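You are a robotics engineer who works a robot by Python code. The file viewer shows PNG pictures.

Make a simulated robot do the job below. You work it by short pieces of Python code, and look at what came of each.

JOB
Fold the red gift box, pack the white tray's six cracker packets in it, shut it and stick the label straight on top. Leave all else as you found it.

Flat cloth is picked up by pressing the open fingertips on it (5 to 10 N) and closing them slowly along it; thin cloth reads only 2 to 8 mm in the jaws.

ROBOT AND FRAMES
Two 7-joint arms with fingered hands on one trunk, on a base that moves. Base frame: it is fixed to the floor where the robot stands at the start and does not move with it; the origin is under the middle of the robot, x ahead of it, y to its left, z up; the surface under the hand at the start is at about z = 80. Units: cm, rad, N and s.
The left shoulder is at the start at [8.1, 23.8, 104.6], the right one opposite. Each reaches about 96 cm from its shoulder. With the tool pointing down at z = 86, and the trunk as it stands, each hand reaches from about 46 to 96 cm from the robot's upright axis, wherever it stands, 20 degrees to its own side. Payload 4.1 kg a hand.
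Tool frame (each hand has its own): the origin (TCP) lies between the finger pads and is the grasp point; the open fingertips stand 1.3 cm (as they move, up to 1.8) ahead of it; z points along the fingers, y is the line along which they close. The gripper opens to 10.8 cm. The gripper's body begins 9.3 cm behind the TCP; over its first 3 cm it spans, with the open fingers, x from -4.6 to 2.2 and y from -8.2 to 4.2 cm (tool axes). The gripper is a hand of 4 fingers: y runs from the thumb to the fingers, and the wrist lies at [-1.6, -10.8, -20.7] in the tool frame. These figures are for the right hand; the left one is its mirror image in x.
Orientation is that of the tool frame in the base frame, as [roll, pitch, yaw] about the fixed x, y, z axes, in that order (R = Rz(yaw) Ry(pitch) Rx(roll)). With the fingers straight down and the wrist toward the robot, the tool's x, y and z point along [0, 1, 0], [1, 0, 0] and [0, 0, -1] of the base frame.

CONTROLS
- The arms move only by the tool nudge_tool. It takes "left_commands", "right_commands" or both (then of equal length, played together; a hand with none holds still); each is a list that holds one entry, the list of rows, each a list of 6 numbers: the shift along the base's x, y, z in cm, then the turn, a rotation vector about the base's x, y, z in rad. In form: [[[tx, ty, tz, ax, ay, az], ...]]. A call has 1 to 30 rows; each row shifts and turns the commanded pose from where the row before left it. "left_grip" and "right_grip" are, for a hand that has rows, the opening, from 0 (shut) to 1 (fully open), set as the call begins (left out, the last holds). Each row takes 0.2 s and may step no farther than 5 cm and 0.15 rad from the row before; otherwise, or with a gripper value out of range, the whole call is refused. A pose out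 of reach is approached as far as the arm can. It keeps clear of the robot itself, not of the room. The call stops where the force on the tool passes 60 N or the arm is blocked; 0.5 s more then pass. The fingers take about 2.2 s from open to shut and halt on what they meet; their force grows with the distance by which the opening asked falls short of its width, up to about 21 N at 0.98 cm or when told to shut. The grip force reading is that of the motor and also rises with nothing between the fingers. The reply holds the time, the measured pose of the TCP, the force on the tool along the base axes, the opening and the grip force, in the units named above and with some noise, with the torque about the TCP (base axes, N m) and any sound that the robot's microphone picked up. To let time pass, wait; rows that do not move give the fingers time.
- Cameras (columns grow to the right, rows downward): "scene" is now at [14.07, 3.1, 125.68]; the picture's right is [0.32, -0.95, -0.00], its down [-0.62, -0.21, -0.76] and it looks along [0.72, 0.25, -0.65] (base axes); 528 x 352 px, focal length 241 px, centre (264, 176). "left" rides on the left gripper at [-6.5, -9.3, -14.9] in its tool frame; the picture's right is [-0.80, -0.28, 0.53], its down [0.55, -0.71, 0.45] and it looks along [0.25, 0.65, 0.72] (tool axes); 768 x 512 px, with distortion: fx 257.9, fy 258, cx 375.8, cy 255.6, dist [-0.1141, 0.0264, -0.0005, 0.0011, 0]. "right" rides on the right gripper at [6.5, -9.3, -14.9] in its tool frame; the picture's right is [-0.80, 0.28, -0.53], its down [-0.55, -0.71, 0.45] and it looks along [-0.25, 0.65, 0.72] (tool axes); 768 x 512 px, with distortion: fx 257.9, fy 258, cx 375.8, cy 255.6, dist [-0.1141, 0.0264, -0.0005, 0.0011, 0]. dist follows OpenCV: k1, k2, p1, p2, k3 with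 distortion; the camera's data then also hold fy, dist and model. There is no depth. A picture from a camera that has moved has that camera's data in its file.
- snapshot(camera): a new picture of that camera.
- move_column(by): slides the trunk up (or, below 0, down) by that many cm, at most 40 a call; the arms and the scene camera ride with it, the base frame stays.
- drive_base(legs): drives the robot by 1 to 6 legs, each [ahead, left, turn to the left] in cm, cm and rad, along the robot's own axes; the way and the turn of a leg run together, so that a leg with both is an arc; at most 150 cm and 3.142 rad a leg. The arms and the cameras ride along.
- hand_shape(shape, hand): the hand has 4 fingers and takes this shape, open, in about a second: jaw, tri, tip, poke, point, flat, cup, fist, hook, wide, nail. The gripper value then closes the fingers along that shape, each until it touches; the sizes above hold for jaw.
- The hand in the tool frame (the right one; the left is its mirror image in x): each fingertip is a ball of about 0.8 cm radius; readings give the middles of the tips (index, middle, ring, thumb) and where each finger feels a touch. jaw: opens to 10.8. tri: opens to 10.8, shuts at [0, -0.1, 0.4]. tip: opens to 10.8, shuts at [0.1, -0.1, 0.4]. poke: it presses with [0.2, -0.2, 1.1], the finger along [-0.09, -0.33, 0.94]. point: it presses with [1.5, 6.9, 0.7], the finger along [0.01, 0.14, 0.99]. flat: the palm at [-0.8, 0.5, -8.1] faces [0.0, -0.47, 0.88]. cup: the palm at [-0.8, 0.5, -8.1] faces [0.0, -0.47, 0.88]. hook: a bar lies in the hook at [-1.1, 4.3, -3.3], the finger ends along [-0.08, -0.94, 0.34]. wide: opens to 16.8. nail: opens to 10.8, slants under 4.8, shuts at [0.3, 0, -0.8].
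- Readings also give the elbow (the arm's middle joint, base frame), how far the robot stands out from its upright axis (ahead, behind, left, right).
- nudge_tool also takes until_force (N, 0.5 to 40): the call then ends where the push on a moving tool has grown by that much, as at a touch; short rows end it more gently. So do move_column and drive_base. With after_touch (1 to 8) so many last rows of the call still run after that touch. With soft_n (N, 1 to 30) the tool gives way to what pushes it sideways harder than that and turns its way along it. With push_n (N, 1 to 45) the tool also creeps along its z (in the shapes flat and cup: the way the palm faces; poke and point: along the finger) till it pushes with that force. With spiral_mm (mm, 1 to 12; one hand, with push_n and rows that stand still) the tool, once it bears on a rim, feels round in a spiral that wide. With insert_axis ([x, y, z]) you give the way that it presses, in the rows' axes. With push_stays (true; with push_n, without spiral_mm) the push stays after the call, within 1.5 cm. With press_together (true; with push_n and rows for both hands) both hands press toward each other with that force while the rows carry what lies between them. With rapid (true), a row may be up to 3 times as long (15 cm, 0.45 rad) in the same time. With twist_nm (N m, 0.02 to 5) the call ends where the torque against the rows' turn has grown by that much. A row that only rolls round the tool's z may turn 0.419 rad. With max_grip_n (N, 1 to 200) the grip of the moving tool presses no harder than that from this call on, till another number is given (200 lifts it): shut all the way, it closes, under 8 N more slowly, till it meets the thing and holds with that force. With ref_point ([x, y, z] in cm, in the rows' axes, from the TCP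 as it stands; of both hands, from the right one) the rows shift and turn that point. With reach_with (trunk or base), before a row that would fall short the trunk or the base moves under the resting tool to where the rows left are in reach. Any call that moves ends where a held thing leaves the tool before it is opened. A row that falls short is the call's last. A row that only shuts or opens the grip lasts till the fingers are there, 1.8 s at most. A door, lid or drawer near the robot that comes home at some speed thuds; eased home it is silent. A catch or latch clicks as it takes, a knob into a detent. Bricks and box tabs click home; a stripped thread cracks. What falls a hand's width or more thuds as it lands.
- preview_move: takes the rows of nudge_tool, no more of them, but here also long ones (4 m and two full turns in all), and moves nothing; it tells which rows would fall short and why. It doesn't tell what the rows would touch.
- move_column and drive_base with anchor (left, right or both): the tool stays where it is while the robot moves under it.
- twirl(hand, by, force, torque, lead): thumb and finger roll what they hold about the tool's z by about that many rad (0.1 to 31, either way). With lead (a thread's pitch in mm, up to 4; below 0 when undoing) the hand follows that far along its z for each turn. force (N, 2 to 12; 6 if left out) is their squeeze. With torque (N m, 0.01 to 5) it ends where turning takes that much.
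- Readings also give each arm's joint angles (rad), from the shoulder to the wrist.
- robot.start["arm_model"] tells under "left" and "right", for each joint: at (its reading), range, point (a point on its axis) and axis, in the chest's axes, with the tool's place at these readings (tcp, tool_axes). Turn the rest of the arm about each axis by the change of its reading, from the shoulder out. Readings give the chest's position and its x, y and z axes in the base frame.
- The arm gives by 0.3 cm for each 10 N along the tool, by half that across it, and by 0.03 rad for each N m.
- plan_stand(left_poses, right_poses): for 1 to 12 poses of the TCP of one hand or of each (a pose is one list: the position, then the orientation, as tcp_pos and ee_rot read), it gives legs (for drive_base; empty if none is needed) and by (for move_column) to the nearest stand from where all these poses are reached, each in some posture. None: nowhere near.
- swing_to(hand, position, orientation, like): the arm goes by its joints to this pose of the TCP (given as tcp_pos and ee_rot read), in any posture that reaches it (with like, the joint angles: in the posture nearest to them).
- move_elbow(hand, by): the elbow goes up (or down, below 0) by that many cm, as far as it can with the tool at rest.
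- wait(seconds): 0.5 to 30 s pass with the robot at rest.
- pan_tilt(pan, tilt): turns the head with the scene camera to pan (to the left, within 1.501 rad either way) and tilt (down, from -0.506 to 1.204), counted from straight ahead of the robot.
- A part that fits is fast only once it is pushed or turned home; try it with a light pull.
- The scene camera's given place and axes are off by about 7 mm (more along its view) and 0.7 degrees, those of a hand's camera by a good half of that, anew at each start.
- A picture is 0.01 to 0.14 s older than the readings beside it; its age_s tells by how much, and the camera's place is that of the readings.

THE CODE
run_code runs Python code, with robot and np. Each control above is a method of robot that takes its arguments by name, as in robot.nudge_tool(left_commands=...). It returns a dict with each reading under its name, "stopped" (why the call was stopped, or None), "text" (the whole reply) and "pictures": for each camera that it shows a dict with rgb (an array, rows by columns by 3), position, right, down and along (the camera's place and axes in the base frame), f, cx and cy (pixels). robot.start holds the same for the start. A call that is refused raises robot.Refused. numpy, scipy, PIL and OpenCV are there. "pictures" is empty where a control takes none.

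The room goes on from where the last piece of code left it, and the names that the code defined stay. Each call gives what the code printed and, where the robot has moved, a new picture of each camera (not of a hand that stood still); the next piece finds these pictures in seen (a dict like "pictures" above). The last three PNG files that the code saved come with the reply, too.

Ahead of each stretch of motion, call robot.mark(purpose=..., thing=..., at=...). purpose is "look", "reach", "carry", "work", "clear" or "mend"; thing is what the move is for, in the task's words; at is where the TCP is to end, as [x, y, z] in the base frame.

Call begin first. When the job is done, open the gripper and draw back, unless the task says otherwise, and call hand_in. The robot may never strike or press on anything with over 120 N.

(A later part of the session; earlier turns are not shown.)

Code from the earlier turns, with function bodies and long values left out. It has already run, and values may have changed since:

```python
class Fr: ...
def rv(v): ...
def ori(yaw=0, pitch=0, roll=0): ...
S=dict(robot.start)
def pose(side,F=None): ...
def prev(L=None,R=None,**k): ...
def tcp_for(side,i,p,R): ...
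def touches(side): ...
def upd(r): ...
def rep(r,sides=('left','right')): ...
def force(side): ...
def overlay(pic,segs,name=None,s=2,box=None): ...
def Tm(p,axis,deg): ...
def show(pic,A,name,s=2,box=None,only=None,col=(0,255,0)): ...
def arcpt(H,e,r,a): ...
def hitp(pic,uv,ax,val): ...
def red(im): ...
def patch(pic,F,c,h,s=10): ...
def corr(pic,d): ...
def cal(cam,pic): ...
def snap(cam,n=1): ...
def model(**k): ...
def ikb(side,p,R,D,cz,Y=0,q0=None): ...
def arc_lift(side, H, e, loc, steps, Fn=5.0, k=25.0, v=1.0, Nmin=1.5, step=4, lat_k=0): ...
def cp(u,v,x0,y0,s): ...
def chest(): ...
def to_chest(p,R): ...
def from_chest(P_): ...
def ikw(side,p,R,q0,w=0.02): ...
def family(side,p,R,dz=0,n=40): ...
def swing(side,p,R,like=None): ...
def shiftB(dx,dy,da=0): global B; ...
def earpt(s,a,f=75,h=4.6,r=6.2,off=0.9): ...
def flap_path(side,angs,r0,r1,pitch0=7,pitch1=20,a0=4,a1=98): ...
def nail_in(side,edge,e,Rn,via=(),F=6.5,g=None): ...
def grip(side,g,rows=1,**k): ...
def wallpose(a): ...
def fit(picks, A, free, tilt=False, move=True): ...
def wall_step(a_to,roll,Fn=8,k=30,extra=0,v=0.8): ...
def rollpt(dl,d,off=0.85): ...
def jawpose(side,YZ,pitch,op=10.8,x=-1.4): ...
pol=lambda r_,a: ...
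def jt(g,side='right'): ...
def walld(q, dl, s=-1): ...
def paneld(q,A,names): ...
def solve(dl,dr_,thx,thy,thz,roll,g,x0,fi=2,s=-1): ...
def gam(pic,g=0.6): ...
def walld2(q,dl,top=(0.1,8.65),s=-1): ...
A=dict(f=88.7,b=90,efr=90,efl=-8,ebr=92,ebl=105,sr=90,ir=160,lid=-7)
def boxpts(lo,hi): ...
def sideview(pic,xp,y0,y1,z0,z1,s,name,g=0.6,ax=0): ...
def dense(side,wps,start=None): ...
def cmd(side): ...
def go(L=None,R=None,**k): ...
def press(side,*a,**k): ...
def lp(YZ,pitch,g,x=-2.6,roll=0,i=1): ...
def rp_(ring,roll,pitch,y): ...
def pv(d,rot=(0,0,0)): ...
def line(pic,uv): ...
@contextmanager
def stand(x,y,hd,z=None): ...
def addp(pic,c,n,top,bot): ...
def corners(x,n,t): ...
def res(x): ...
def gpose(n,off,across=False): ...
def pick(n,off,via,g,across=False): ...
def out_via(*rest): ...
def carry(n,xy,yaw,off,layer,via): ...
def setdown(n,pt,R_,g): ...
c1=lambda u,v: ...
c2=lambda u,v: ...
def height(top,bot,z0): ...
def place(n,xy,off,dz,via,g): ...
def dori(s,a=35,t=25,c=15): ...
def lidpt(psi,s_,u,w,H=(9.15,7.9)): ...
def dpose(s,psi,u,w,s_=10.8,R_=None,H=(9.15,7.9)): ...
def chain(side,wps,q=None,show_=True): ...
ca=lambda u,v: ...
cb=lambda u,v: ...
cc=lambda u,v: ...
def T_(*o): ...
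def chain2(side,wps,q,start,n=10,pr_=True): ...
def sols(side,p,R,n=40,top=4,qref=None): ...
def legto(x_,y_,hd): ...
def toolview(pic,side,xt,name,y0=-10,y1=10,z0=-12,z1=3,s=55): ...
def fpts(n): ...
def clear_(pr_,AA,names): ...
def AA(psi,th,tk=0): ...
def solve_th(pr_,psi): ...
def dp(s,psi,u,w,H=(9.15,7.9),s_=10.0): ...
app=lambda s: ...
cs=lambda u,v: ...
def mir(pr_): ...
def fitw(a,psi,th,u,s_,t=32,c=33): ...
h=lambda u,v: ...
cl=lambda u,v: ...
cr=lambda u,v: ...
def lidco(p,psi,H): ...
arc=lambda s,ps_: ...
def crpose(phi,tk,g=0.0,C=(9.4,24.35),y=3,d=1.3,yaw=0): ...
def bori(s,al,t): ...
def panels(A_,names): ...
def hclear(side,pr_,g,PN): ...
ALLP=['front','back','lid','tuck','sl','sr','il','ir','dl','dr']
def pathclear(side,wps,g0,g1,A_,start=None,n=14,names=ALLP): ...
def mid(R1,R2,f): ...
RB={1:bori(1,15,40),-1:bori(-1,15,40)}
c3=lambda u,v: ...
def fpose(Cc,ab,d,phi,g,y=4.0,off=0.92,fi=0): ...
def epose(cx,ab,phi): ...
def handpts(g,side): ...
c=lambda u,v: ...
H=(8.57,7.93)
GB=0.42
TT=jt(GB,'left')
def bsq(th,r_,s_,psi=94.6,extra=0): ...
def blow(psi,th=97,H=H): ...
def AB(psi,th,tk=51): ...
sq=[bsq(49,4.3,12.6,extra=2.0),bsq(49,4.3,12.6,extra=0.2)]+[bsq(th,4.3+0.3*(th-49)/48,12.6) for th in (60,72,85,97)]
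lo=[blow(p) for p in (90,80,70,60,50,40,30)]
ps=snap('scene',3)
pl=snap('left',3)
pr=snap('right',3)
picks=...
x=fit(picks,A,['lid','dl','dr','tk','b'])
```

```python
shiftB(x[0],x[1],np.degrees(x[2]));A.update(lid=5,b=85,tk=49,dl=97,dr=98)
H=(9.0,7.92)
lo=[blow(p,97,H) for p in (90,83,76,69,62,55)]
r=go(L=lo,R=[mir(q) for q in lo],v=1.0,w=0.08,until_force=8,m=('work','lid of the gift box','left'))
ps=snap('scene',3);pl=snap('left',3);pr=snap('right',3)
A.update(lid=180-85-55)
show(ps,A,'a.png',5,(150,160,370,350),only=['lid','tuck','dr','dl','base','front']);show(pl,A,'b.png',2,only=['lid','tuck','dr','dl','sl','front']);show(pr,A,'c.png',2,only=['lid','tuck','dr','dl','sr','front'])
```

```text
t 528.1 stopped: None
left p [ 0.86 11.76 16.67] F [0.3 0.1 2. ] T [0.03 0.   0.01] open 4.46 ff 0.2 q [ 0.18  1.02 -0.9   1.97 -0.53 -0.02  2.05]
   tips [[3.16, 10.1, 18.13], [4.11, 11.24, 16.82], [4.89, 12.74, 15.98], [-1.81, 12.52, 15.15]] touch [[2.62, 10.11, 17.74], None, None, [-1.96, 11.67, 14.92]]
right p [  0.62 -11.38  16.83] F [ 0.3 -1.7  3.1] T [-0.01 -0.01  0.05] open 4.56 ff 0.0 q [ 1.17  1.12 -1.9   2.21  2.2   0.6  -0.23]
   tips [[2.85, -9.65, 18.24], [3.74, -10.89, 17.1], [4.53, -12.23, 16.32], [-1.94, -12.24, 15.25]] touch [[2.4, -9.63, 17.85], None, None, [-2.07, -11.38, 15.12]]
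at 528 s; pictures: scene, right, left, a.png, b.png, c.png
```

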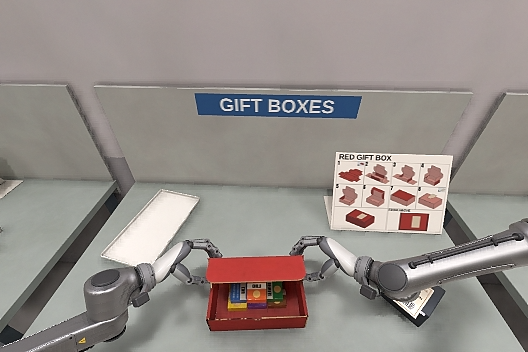

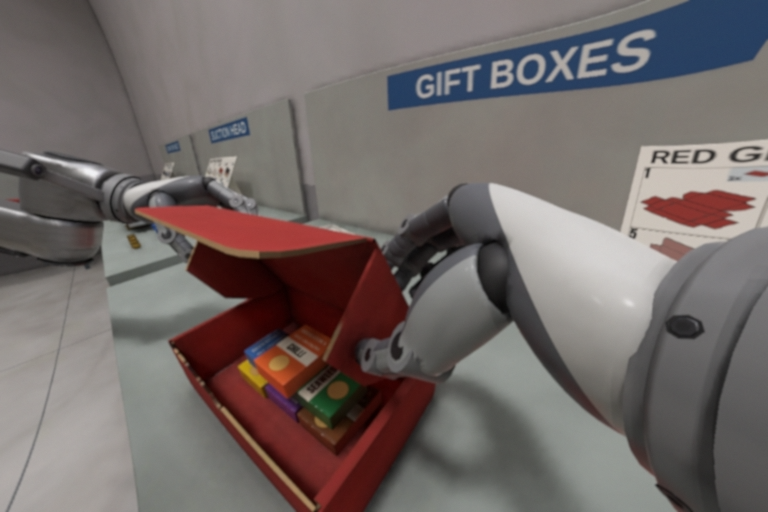

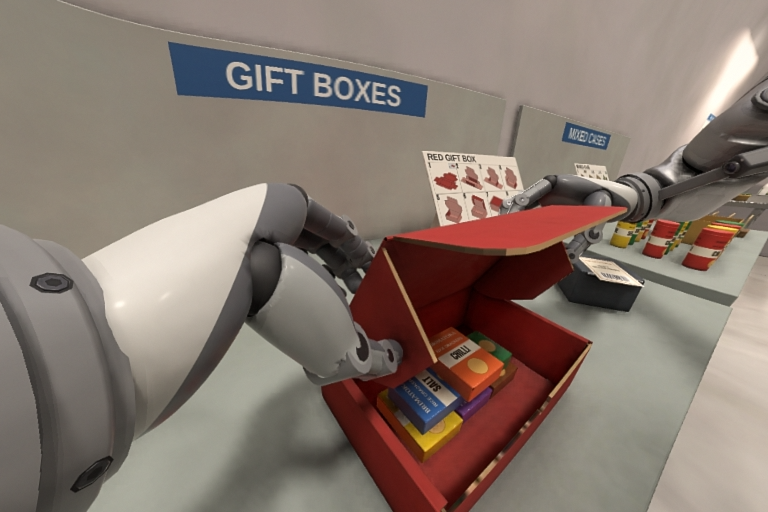

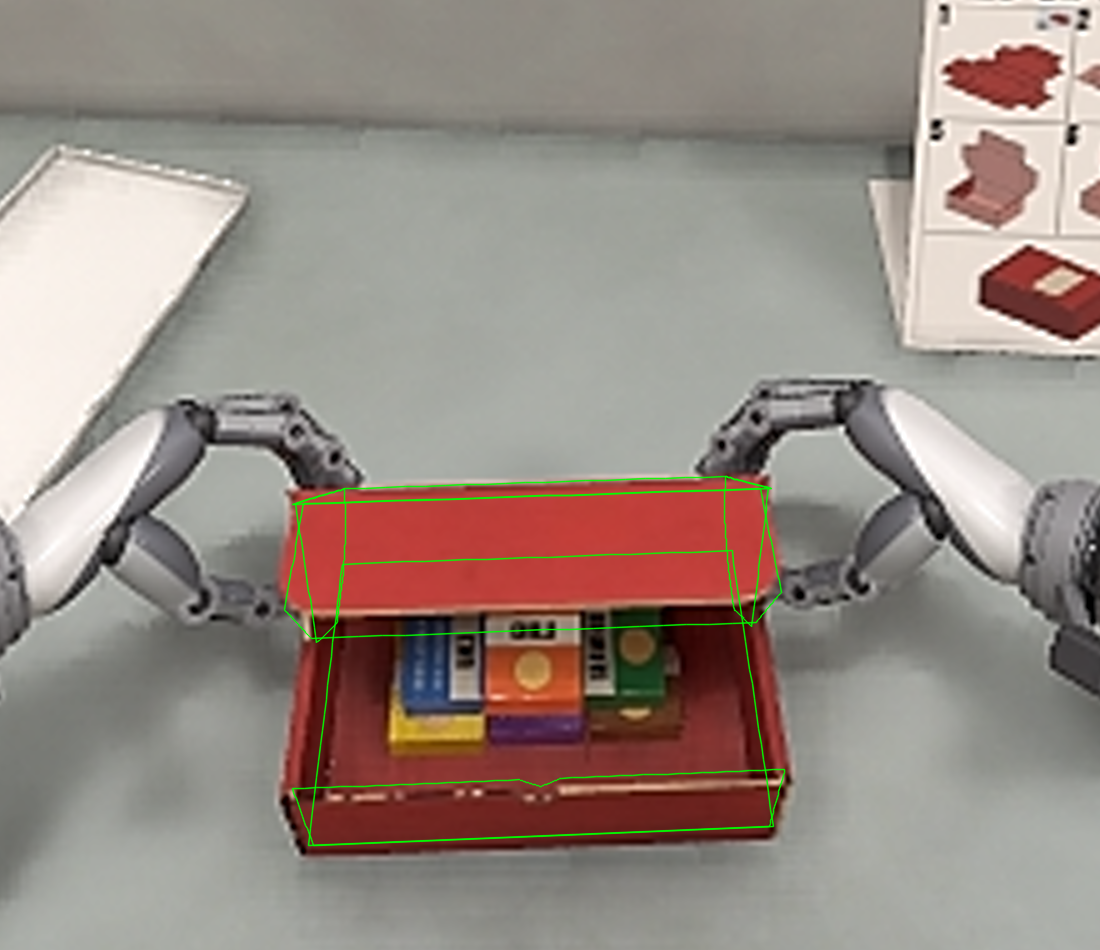

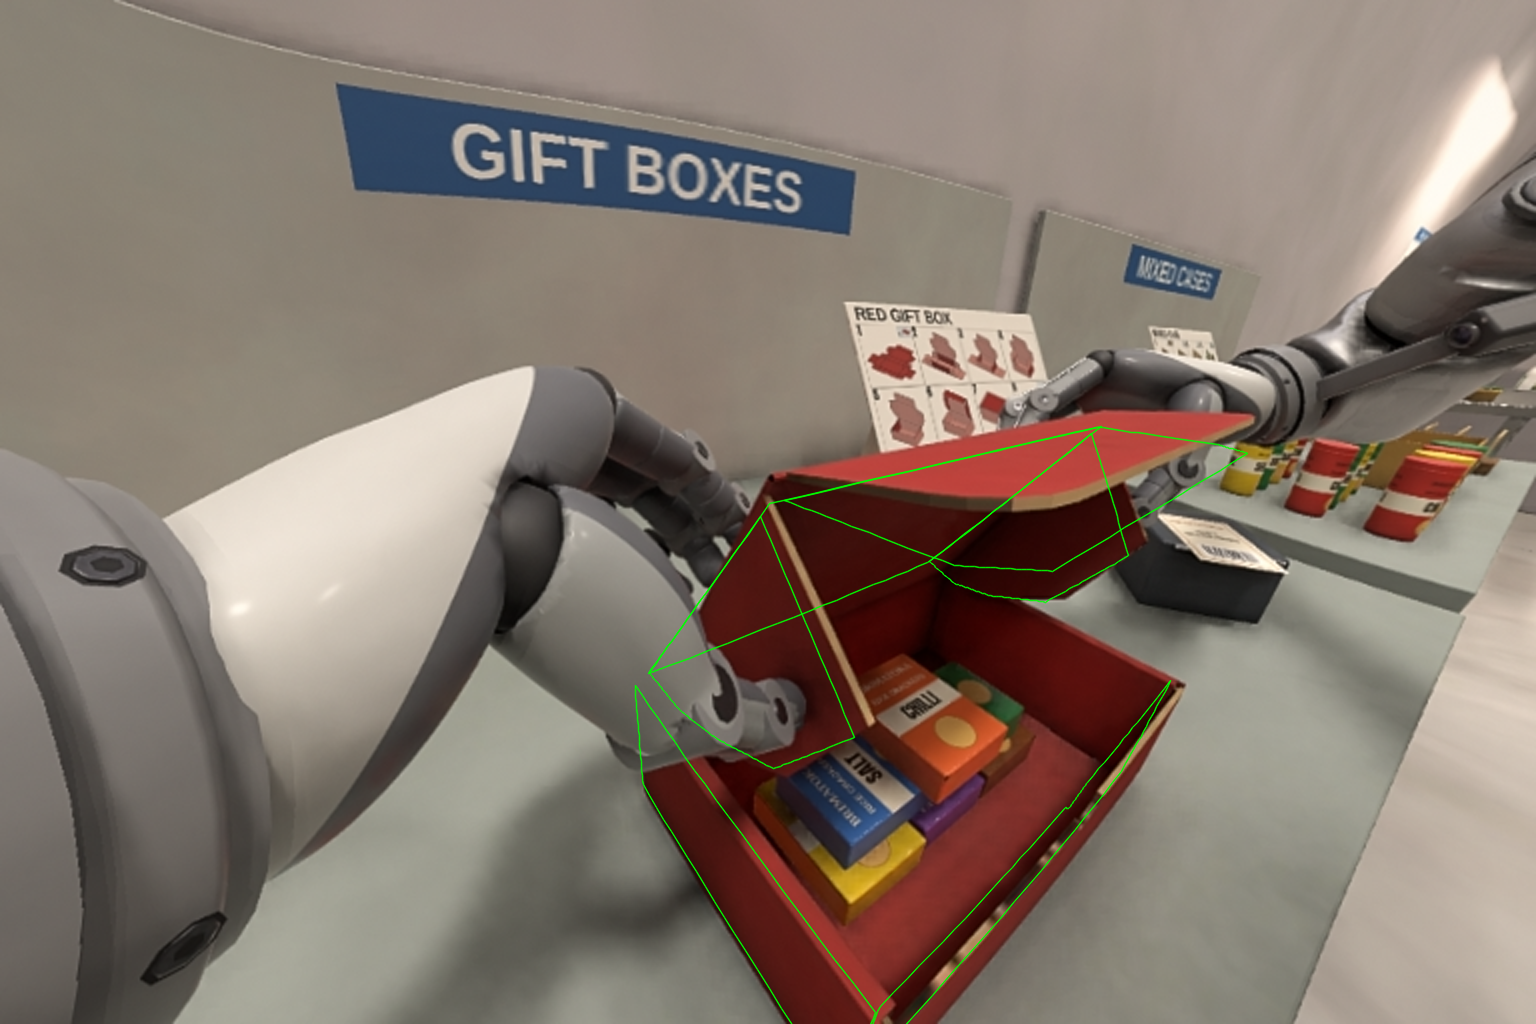

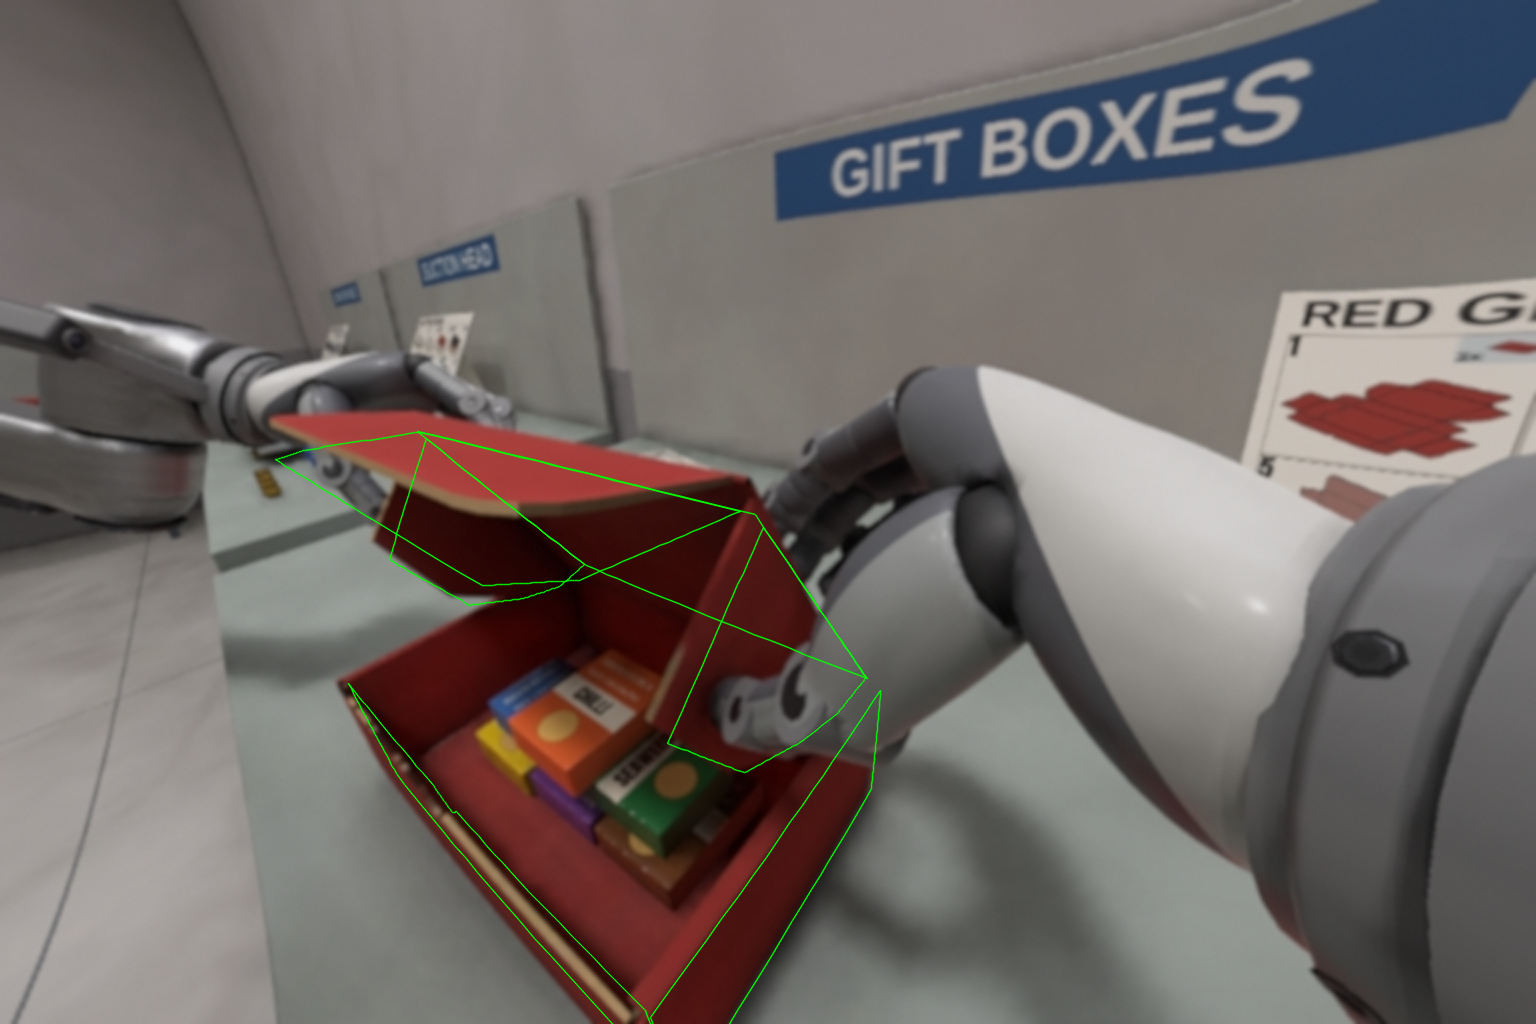

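```python
picks=[(pl,h(772,479),'lid',2),(pl,h(872,722),'dl',4),(pl,h(1182,685),'front',1),(pl,h(1147,540),'dr',4),(pl,h(1068,597),'dr',3),(pl,h(1254,418),'tuck',2),(pl,h(884,1015),'front',5),
(pr,h(752,481),'lid',1),(pr,h(650,718),'dr',4),(pr,h(341,683),'front',5),(pr,h(374,541),'dl',4),(pr,h(449,596),'dl',3),(pr,h(270,421),'tuck',3),(pr,h(634,1018),'front',1),
(ps,c(302,854),'base',3),(ps,c(775,836),'base',0),(ps,c(283,799),'front',5),(ps,c(789,779),'front',1),(ps,c(289,491),'lid',2),(ps,c(768,476),'lid',1)]
x=fit(picks,A,['lid','dl','dr','tk','b'])
psi=180-x[10]-x[6];print(psi)
```

```text
shift [-0.32  0.09] turn -0.13 z 0.00 tilt [-0.  0.] {'lid': np.float64(27.1), 'dl': np.float64(96.8), 'dr': np.float64(97.1), 'tk': np.float64(48.9), 'b': np.float64(92.1)}
[[-3.1, -3.1], [-1.0, -2.9], [-2.9, -0.5], [-0.4, -1.0], [-1.0, -0.5], [0.8, -0.6], [0.4, 1.3], [0.3, 1.6], [-0.6, 2.5], [0.6, 1.0], [-1.2, 0.2], [0.2, 1.1], [-1.3, 1.0], [0.1, 0.4], [0.7, -0.6], [-0.5, -0.6], [1.2, -0.9], [-1.1, -0.6], [-0.2, -0.0], [0.5, 0.0]]
60.78759554634374
at 528 s; pictures: none, as the robot has not moved
```

```python
shiftB(x[0],x[1],np.degrees(x[2]));A.update(lid=27,b=92,tk=49,dl=97,dr=97)
H=(8.1,7.93)
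def blow2(psi,s_=11.0):
    f=(94.6-psi)/(94.6-30);R_=rv([0,np.radians(2-42*f-1.5*(1-f)),0])@RB[1];a=np.radians(psi);n=np.array([-np.sin(a),0,-np.cos(a)])
    u=-0.82-max((R_@(TT[i]-TT[3]))@n for i in range(3));t=np.radians(7);w=12.02+(0.92-u*np.sin(t))/np.cos(t)
    return (lidpt(psi,s_,u,w,H)-R_@TT[3],R_)
lo=[blow2(p) for p in (55,49,43,37,31)]
print(np.round(cmd('left')[0],2),[np.round(q[0],2) for q in lo]);print(hclear('left',lo[-1],GB,panels(AB(31,97),['sl','tuck','lid'])))
r=go(L=lo,R=[mir(q) for q in lo],v=1.0,w=0.08,until_force=7,m=('work','lid of the gift box','left'))
ps=snap('scene',3);pl=snap('left',3);pr=snap('right',3)
A.update(lid=180-92-31)
show(ps,A,'a.png',5,(150,190,370,350),only=['lid','tuck','base','front']);show(pl,A,'b.png',2,only=['lid','tuck','dr','dl','sl','front']);show(pr,A,'c.png',2,only=['lid','tuck','dr','dl','sr','front'])
```

```text
[ 0.94 11.52 16.7 ] [array([ 0.35, 11.59, 15.67]), array([-0.34, 11.59, 14.73]), array([-0.88, 11.6 , 13.77]), array([-1.31, 11.61, 12.79]), array([-1.62, 11.63, 11.8 ])]
{'index': (-0.03, 'lid'), 'middle': (-0.14, 'lid'), 'ring': (-0.16, 'lid'), 'thumb': (0.84, 'sl'), 'body': (5.74, 'lid'), 'cam': (8.99, 'tuck')}
t 531.0 stopped: None
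left p [-1.49 11.79 11.72] F [0.2 1.4 2.4] T [-0.02 -0.05 -0.02] open 4.55 ff 0.0 q [-0.16  0.64 -0.52  1.81 -0.8   0.3   1.73]
   tips [[0.29, 10.09, 13.68], [1.57, 11.22, 12.88], [2.57, 12.76, 12.25], [-3.59, 12.56, 9.48]] touch [None, [1.27, 11.18, 12.37], None, [-3.67, 11.75, 9.05]]
right p [ -1.78 -11.55  11.86] F [-0.5 -0.7  2.2] T [-0.03 -0.06  0.07] open 4.65 ff 0.0 q [ 0.92  1.05 -1.89  2.15  1.85  0.83 -0.36]
   tips [[-0.03, -9.83, 13.86], [1.19, -11.04, 13.04], [2.11, -12.42, 12.49], [-3.78, -12.38, 9.61]] touch [[-0.23, -9.92, 13.29], [1.01, -11.11, 12.6], None, [-4.0, -11.52, 9.43]]
at 531 s; pictures: scene, right, left, a.png, b.png, c.png
```

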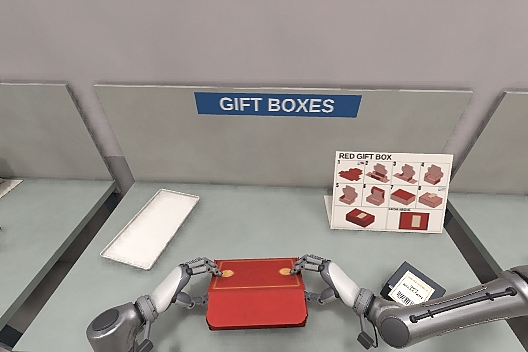

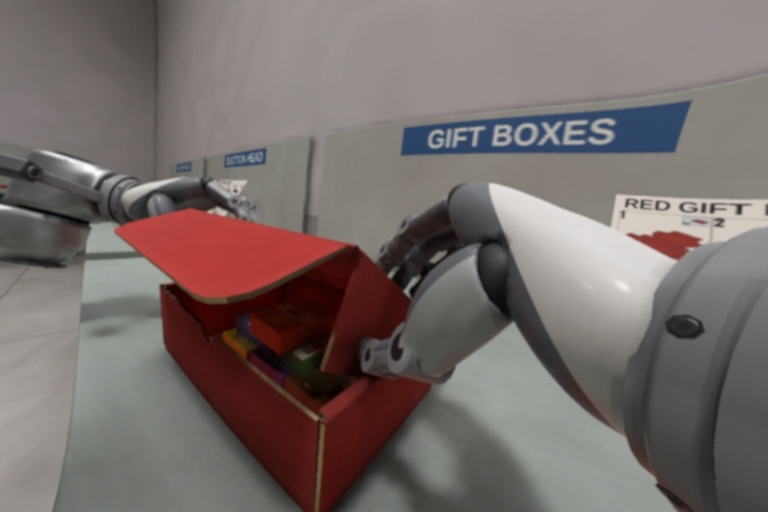

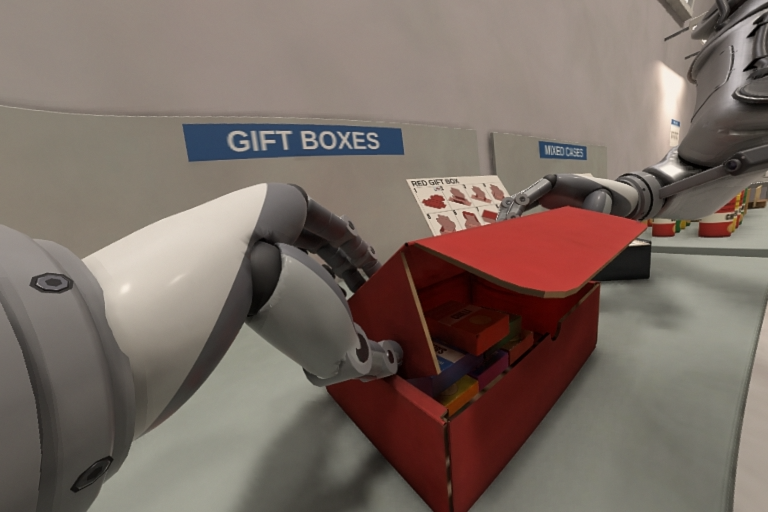

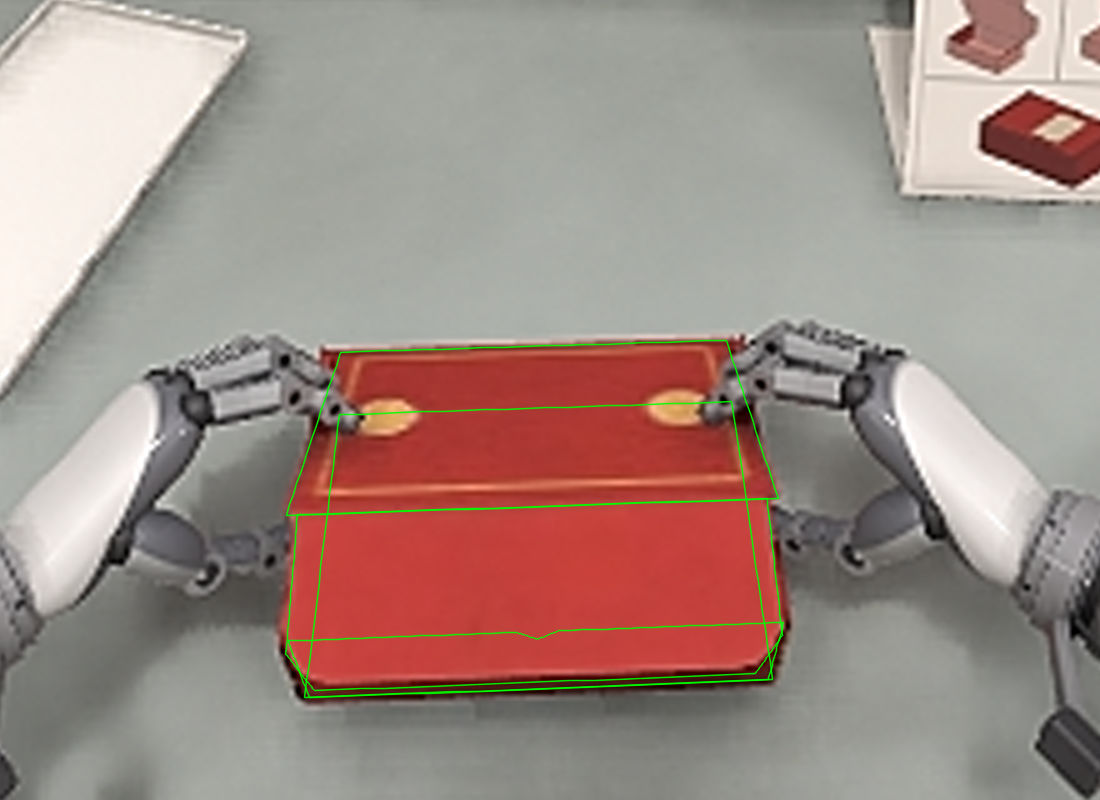

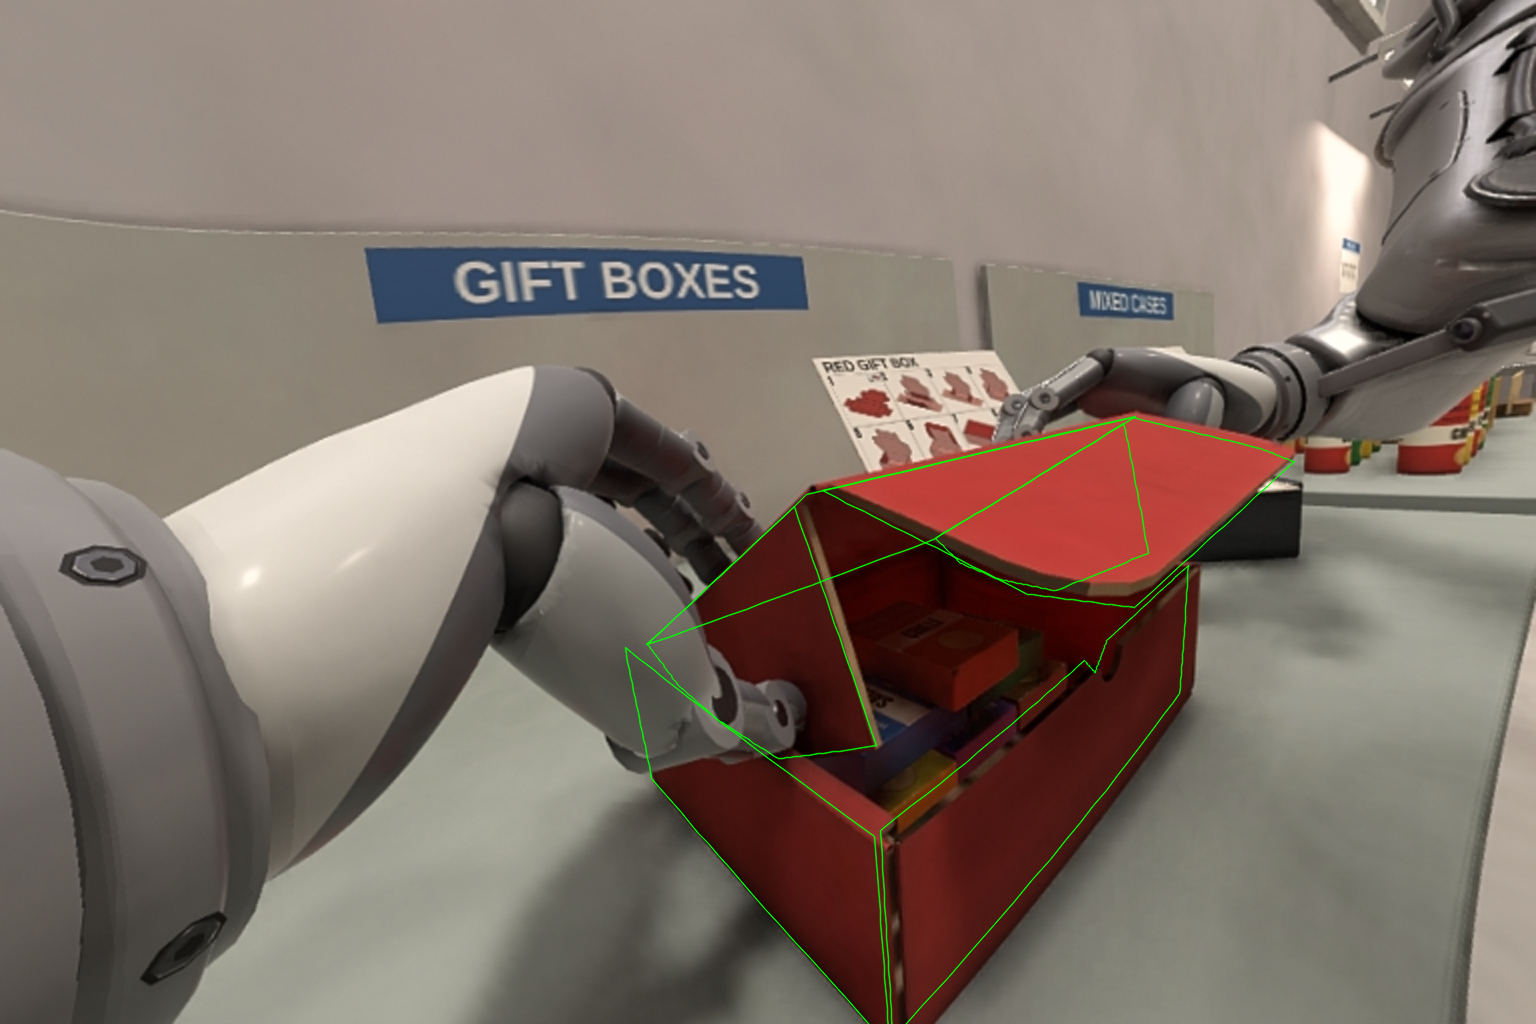

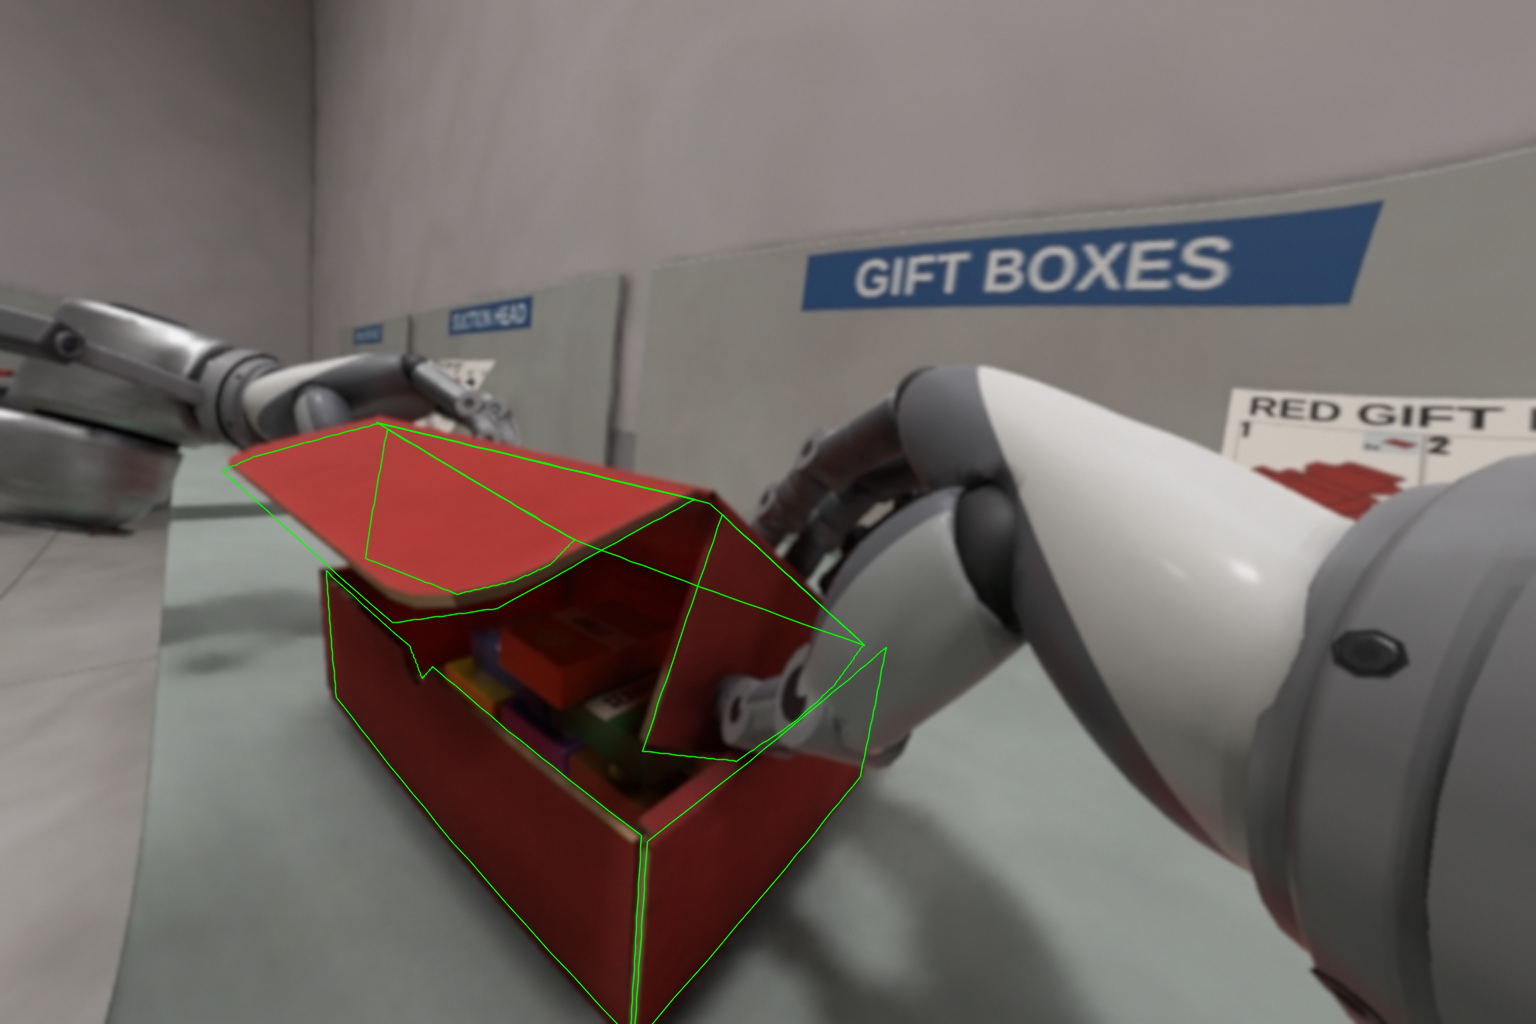

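```python
c=lambda u,v:cp(u,v,150,190,5)
picks=[(pl,h(812,488),'lid',2),(pl,h(879,746),'dl',4),(pl,h(1199,566),'front',1),(pl,h(1193,695),'base',0),(pl,h(1293,449),'tuck',2),(pl,h(891,842),'front',5),(pl,h(1137,414),'lid',1),(pl,h(1136,586),'tuck',3),
(pr,h(714,494),'lid',1),(pr,h(642,750),'dr',4),(pr,h(321,570),'front',5),(pr,h(330,693),'base',3),(pr,h(229,459),'tuck',3),(pr,h(638,838),'front',1),(pr,h(379,417),'lid',2),(pr,h(397,600),'tuck',2),
(ps,c(303,701),'base',3),(ps,c(775,684),'base',0),(ps,c(287,514),'lid',2),(ps,c(778,498),'lid',1)]
x=fit(picks,A,['lid','dl','dr','tk','b','f'])
psi=180-x[10]-x[6];print(psi)
```

```text
shift [-0.33 -0.05] turn 0.11 z -0.00 tilt [-0.  0.] {'lid': np.float64(58.5), 'dl': np.float64(96.2), 'dr': np.float64(96.9), 'tk': np.float64(47.7), 'b': np.float64(89.8), 'f': np.float64(90.0)}
[[-3.0, -0.7], [-1.4, -2.7], [-2.9, -0.4], [-3.1, -1.3], [0.3, 1.1], [-0.3, -3.6], [-2.0, -0.7], [0.3, -0.8], [0.1, 1.0], [1.2, -2.0], [-0.4, 0.8], [-0.8, 2.3], [-3.9, 0.8], [-1.0, 1.9], [-0.9, 0.8], [-1.6, 1.0], [0.3, 0.7], [-0.2, 0.2], [-0.1, -0.4], [0.2, -0.8]]
31.738477041265412
at 531 s; pictures: none, as the robot has not moved
```

```python
shiftB(x[0],x[1],np.degrees(x[2]));A.update(lid=58.5,b=89.8,f=90,tk=48,dl=96,dr=97);H=(8.38,7.93)
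from scipy.optimize import brentq
GT=0.52;T2=jt(GT,'left');YT=2.5
def thumbpt(psi,tk,d):
    e=np.radians(psi-tk);Cr=lidpt(psi,16.45,0,YT,H)
    return Cr+d*np.array([-np.cos(e),0,np.sin(e)])+0.92*np.array([np.sin(e),0,np.cos(e)])
def tpose(psi,T,gap=0,yaw=0,roll=0):
    def mk(ph):
        R_=rv([0,-np.radians(ph),0])@ori(yaw,0,roll);return (T-R_@T2[3],R_)
    f=lambda ph:max(lidco(mk(ph)[0]+mk(ph)[1]@T2[i],psi,H)[1] for i in range(3))+0.87+gap
    ph=brentq(f,-25,70,xtol=0.05);return mk(ph),ph
st=[(31.7,48,5.4,0.3),(31.2,60,5.4,0),(30.8,72,5.3,0),(30.4,85,5.2,0),(30,98,5.1,0),(29.5,110,5.0,0),(26.5,111,4.9,0),(22.5,109,4.3,0),(19,106,3.4,0)]
tp=[]
for psi,tk,d,gap in st:
    q,ph=tpose(psi,thumbpt(psi,tk,d),gap);tp.append(q);e=np.radians(psi-tk);tip=lidpt(psi,16.45,0,0,H)+7.3*np.array([-np.cos(e),0,np.sin(e)])
    print(psi,tk,round(ph,1),np.round(q[0],2),'T',np.round(thumbpt(psi,tk,d),2),'tip',np.round(tip,2),'s',lidco(q[0]+q[1]@T2[0],psi,H)[0],hclear('left',q,GT,panels(AB(psi,90,tk),['front'])) ['thumb'])
p0,R0_=cmd('left');above=(tp[0][0]+[-0.3,0,1.5],tp[0][1])
wl=[(p0+[0,3.2,1.6],R0_),(np.array([-4.5,13.5,19.]),mid(R0_,above[1],0.45)),(above[0]+[0.5,3,2.0],mid(R0_,above[1],0.88)),above]
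pathclear('left',wl,GT,GT,A)
prev(L=wl+tp,v=3.5)
q=chain2('left',wl+[tp[0],tp[5],tp[-1]],np.array(S['left_joint angles']),pose('left'))
```

```text
31.7 48 9.2 [-7.54  2.18 16.76] T [-11.06   2.5   15.94] tip [-12.62   0.    14.53] s 15.23 (7.46, 'front')
31.2 60 15.3 [-7.46  2.18 15.85] T [-10.87   2.5   14.66] tip [-12.09   0.    12.93] s 14.91 (6.18, 'front')
30.8 72 22.2 [-7.1   2.18 15.15] T [-10.34   2.5   13.55] tip [-11.24   0.    11.54] s 14.53 (4.97, 'front')
30.4 85 27.3 [-6.48  2.18 14.42] T [-9.57  2.5  12.55] tip [-10.04   0.    10.3 ] s 13.87 (3.78, 'front')
30 98 28.8 [-5.59  2.18 13.72] T [-8.63  2.5  11.77] tip [-8.6   0.    9.39] s 12.81 (2.85, 'front')
29.5 110 27.0 [-4.57  2.18 13.11] T [-7.67  2.5  11.25] tip [-7.14  0.    8.83] s 11.52 (2.4, 'front')
26.5 111 28.4 [-4.68  2.18 12.41] T [-7.73  2.5  10.48] tip [-7.04  0.    8.  ] s 11.31 (1.64, 'front')
22.5 109 25.7 [-4.86  2.18 11.77] T [-8.    2.5   9.99] tip [-7.26  0.    6.94] s 11.03 (1.1, 'front')
19 106 20.1 [-4.97  2.18 11.41] T [-8.27  2.5   9.94] tip [-7.56  0.    6.  ] s 10.74 (1.01, 'front')
  [-1.3 14.9 13.4] {'index': (0.66, 'lid'), 'middle': (0.57, 'lid'), 'ring': (0.76, 'lid'), 'thumb': (0.69, 'sl'), 'body': (6.44, 'lid'), 'cam': (9.5, 'tuck')}
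  [-4.5 13.5 19. ] {'index': (2.33, 'lid'), 'middle': (2.71, 'lid'), 'ring': (3.59, 'lid'), 'thumb': (2.11, 'lid'), 'body': (8.82, 'lid'), 'cam': (12.15, 'tuck')}
  [-7.3  5.2 20.3] {'index': (3.33, 'lid'), 'middle': (3.36, 'lid'), 'ring': (3.53, 'lid'), 'thumb': (1.24, 'tuck'), 'body': (10.08, 'lid'), 'cam': (15.66, 'tuck')}
  [-7.8  2.2 18.3] {'index': (1.17, 'lid'), 'middle': (1.28, 'lid'), 'ring': (1.51, 'lid'), 'thumb': (1.55, 'tuck'), 'body': (10.21, 'tuck'), 'cam': (15.77, 'tuck')}
15 rows: left hand would fall short: row 7, 8, 9 (row 7: joint 4 at its end (1 is at the shoulder); short by 0.8 cm and 0.035 rad; another posture of the arm reaches the last pose; with reach_with the robot looks for a place from which the rows are in reach)
left fingertips at the last pose, as now bent (base frame): [[65.0, 20.1, 91.9], [64.7, 21.9, 92.0], [64.2, 23.6, 92.5], [59.1, 20.0, 90.0]]
   [-1. 15. 13.] [-0.17  0.7  -0.47  1.82 -0.76  0.35  1.75] 0.0 [-44.  47.  23.]
   [-4. 14. 19.] [-0.28  0.18  0.11  2.31 -2.34  1.07  2.97] 0.0 [-49.  31.  16.]
   [-7.  5. 20.] [-0.45 -0.37 -0.01  2.48 -2.83  1.25  2.68] 4.84 [-53.  10.  19.]
   [-8.  2. 18.] [-0.59 -0.37 -0.12  2.43 -2.83  1.06  2.63] 7.57 [-56.   9.  21.]
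   [-8.  2. 17.] [-0.6  -0.37 -0.13  2.39 -2.83  1.01  2.61] 7.34 [-57.   9.  21.]
   [-5.  2. 13.] [-0.67 -0.37 -0.25  2.16 -2.83  0.44  2.46] 3.47 [-59.   8.  23.]
   [-5.  2. 11.] [-0.64 -0.37 -0.19  2.16 -2.83  0.57  2.5 ] 4.56 [-58.   8.  22.]
at 531 s; pictures: scene
```

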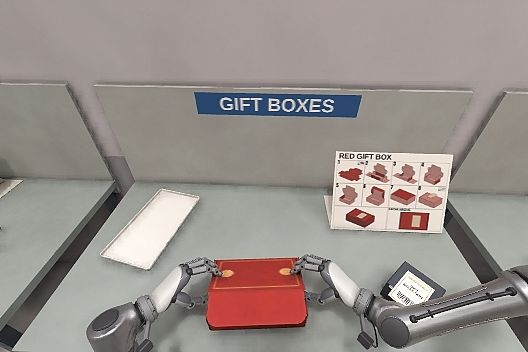

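```python
def mk_tp(st,yaw=0,roll=0): return [tpose(psi,thumbpt(psi,tk,d),gap,yaw,roll)[0] for psi,tk,d,gap in st]
for YT,yaw in ((-1.5,0),(-1.5,-12),(1,-20)):
    tp=mk_tp(st,yaw);above=(tp[0][0]+[-0.3,0,1.3],tp[0][1])
    wl=[(p0+[0,3.2,1.6],R0_),(np.array([-3.5,13.0,18.]),mid(R0_,above[1],0.35)),(np.array([-5.5,5,19.8]),mid(R0_,above[1],0.75)),above]
    print(YT,yaw);prev(L=wl+tp,v=3.5)
    q=np.array(S['left_joint angles']);q=chain2('left',[tp[0],tp[5],tp[-1]],np.array([0.6,0.6,-1.3,2.3,-0.3,-1.7,1.5]),above)
    pathclear('left',wl,GT,GT,A)
```

```text
-1.5 0
15 rows: every row is in reach
left fingertips at the last pose, as now bent (base frame): [[65.9, 16.1, 91.9], [65.6, 18.0, 92.0], [65.0, 19.7, 92.4], [60.0, 16.1, 90.0]]
   [-8. -2. 17.] [ 0.46  0.29 -1.35  2.26 -0.33 -1.98  1.38] 0.0 [-22.  30.  20.]
   [-5. -2. 13.] [ 0.48  0.37 -1.53  2.05 -0.65 -1.77  1.58] 0.0 [-22.  33.  21.]
   [-5. -2. 11.] [ 0.46  0.37 -1.48  2.07 -0.53 -1.76  1.55] 0.0 [-22.  33.  21.]
  [-1.3 14.9 13.4] {'index': (0.66, 'lid'), 'middle': (0.57, 'lid'), 'ring': (0.76, 'lid'), 'thumb': (0.69, 'sl'), 'body': (6.44, 'lid'), 'cam': (9.5, 'tuck')}
  [-3.5 13.  18. ] {'index': (2.27, 'lid'), 'middle': (2.61, 'lid'), 'ring': (3.46, 'lid'), 'thumb': (1.25, 'lid'), 'body': (8.54, 'lid'), 'cam': (11.99, 'tuck')}
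  [-5.5  5.  19.8] {'index': (4.07, 'lid'), 'middle': (4.02, 'lid'), 'ring': (4.05, 'lid'), 'thumb': (0.01, 'tuck'), 'body': (8.67, 'lid'), 'cam': (14.07, 'tuck')}
  [-7.8 -1.8 18.1] {'index': (1.0, 'lid'), 'middle': (1.11, 'lid'), 'ring': (1.34, 'lid'), 'thumb': (1.36, 'tuck'), 'body': (10.02, 'tuck'), 'cam': (15.59, 'tuck')}
-1.5 -12
15 rows: every row is in reach
left fingertips at the last pose, as now bent (base frame): [[65.7, 14.7, 92.1], [65.8, 16.6, 92.3], [65.5, 18.4, 92.9], [60.0, 16.0, 90.0]]
   [-8. -3. 17.] [ 0.59  0.39 -1.48  2.31 -0.27 -1.87  1.4 ] 0.0 [-18.  33.  23.]
   [-5. -3. 13.] [ 0.59  0.43 -1.68  2.06 -0.68 -1.72  1.56] 0.0 [-18.  34.  24.]
   [-5. -3. 12.] [ 0.58  0.44 -1.62  2.1  -0.5  -1.69  1.54] 0.0 [-18.  34.  24.]
  [-1.3 14.9 13.4] {'index': (0.66, 'lid'), 'middle': (0.57, 'lid'), 'ring': (0.76, 'lid'), 'thumb': (0.69, 'sl'), 'body': (6.44, 'lid'), 'cam': (9.5, 'tuck')}
  [-3.5 13.  18. ] {'index': (2.25, 'lid'), 'middle': (2.6, 'lid'), 'ring': (3.44, 'lid'), 'thumb': (1.43, 'lid'), 'body': (8.58, 'lid'), 'cam': (12.05, 'tuck')}
  [-5.5  5.  19.8] {'index': (4.03, 'lid'), 'middle': (4.12, 'lid'), 'ring': (4.28, 'lid'), 'thumb': (-0.08, 'tuck'), 'body': (8.65, 'lid'), 'cam': (13.87, 'tuck')}
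  [-8.  -2.6 18.2] {'index': (1.01, 'tuck'), 'middle': (1.38, 'lid'), 'ring': (1.86, 'lid'), 'thumb': (1.36, 'tuck'), 'body': (10.19, 'tuck'), 'cam': (15.8, 'tuck')}
1 -20
16 rows: every row is in reach
left fingertips at the last pose, as now bent (base frame): [[64.9, 16.2, 92.3], [65.1, 18.1, 92.6], [65.1, 19.8, 93.3], [59.4, 18.4, 90.1]]
   [-8. -1. 17.] [ 0.58  0.5  -1.52  2.36 -0.34 -1.75  1.31] 0.0 [-18.  36.  24.]
   [-5. -1. 14.] [ 0.57  0.51 -1.73  2.05 -0.86 -1.62  1.49] 0.0 [-19.  37.  24.]
   [-5. -1. 12.] [ 0.57  0.53 -1.65  2.13 -0.59 -1.57  1.46] 0.0 [-19.  38.  25.]
  [-1.3 14.9 13.4] {'index': (0.66, 'lid'), 'middle': (0.57, 'lid'), 'ring': (0.76, 'lid'), 'thumb': (0.69, 'sl'), 'body': (6.44, 'lid'), 'cam': (9.5, 'tuck')}
  [-3.5 13.  18. ] {'index': (2.25, 'lid'), 'middle': (2.6, 'lid'), 'ring': (3.44, 'lid'), 'thumb': (1.54, 'lid'), 'body': (8.59, 'lid'), 'cam': (12.07, 'tuck')}
  [-5.5  5.  19.8] {'index': (4.03, 'lid'), 'middle': (4.21, 'lid'), 'ring': (4.45, 'lid'), 'thumb': (-0.24, 'tuck'), 'body': (8.61, 'lid'), 'cam': (13.64, 'tuck')}
  [-8.3 -0.5 18.4] {'index': (1.14, 'tuck'), 'middle': (1.61, 'tuck'), 'ring': (2.26, 'lid'), 'thumb': (1.36, 'tuck'), 'body': (10.4, 'tuck'), 'cam': (15.76, 'tuck')}
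at 531 s; pictures: scene
```

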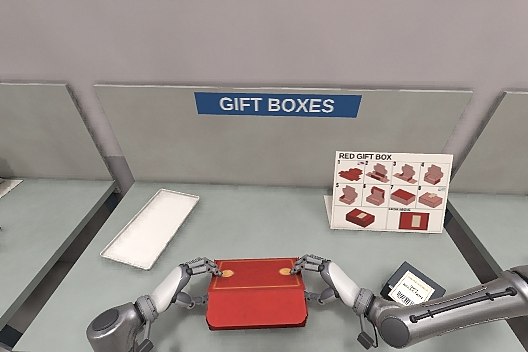

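```python
YT=0.0;YAW=-15
tp=mk_tp(st,YAW);above=(tp[0][0]+[-0.3,0,1.3],tp[0][1])
wl=[(p0+[0,3.2,1.6],R0_),(np.array([-2.5,13.0,19.8]),mid(R0_,above[1],0.3)),(np.array([-5.0,5,21.0]),mid(R0_,above[1],0.72)),above]
prev(L=wl+tp,v=3.5);pathclear('left',wl,GT,GT,A)
```

```text
15 rows: every row is in reach
left fingertips at the last pose, as now bent (base frame): [[65.3, 15.8, 92.1], [65.4, 17.7, 92.4], [65.3, 19.5, 93.0], [59.7, 17.4, 90.0]]
  [-1.3 14.9 13.4] {'index': (0.66, 'lid'), 'middle': (0.57, 'lid'), 'ring': (0.76, 'lid'), 'thumb': (0.69, 'sl'), 'body': (6.44, 'lid'), 'cam': (9.5, 'tuck')}
  [-2.5 13.  19.8] {'index': (2.67, 'lid'), 'middle': (2.97, 'lid'), 'ring': (3.73, 'lid'), 'thumb': (1.57, 'lid'), 'body': (8.94, 'lid'), 'cam': (12.2, 'tuck')}
  [-5.  5. 21.] {'index': (5.35, 'lid'), 'middle': (5.6, 'lid'), 'ring': (5.95, 'lid'), 'thumb': (0.7, 'lid'), 'body': (9.86, 'lid'), 'cam': (14.75, 'tuck')}
  [-8.1 -1.2 18.3] {'index': (1.03, 'lid'), 'middle': (1.45, 'lid'), 'ring': (2.0, 'lid'), 'thumb': (1.36, 'tuck'), 'body': (10.26, 'tuck'), 'cam': (15.83, 'tuck')}
at 531 s; pictures: scene
```

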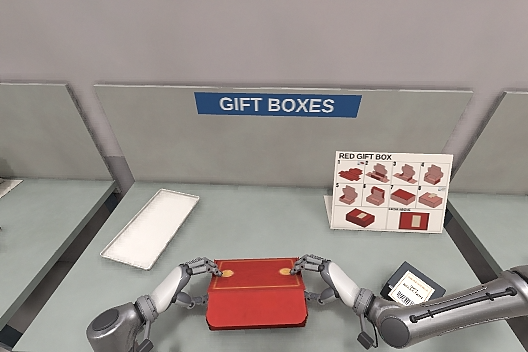

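```python
wl[1]=(np.array([-2.3,13.5,21.0]),wl[1][1]);wl[2]=(np.array([-4.8,5,21.6]),wl[2][1])
prev(L=wl,v=3.0,w=0.12)
r=go(L=wl,lg=GT,v=3.0,w=0.12,m=('reach','tuck flap of the gift box','left'));rep(r,('right',))
ps=snap('scene',3);pl=snap('left',3);pr=snap('right',3)
show(pl,A,'b.png',2,only=['lid','tuck','sl','front']);show(pr,A,'c.png',2,only=['lid','tuck','dr','sr','front'])
```

```text
11 rows: every row is in reach
left fingertips at the last pose, as now bent (base frame): [[62.6, 15.3, 98.4], [62.7, 17.1, 98.5], [62.7, 18.9, 99.1], [56.6, 16.8, 97.3]]
t 533.7 stopped: None
left p [-7.95 -1.07 18.35] F [-0.5 -0.2 -0.4] T [ 0.03 -0.03  0.01] open 5.56 ff 0.1 q [ 0.66  0.45 -1.56  2.39 -0.26 -1.9   1.44]
   tips [[-4.81, -2.84, 18.61], [-4.26, -1.06, 18.87], [-3.84, 0.71, 19.4], [-11.18, 0.13, 17.21]] touch None
t 533.7 stopped: None
right p [ -1.44 -11.46  11.8 ] F [1.7 0.2 3.3] T [-0.05 -0.08  0.08] open 4.54 ff 0.0 q [ 0.92  1.05 -1.89  2.15  1.84  0.83 -0.36]
   tips [[0.35, -9.86, 13.77], [1.53, -10.96, 12.98], [2.44, -12.33, 12.43], [-3.45, -12.29, 9.55]] touch [None, [1.32, -11.02, 12.34], None, [-3.61, -11.3, 9.32]]
at 534 s; pictures: scene, left, b.png, c.png
```

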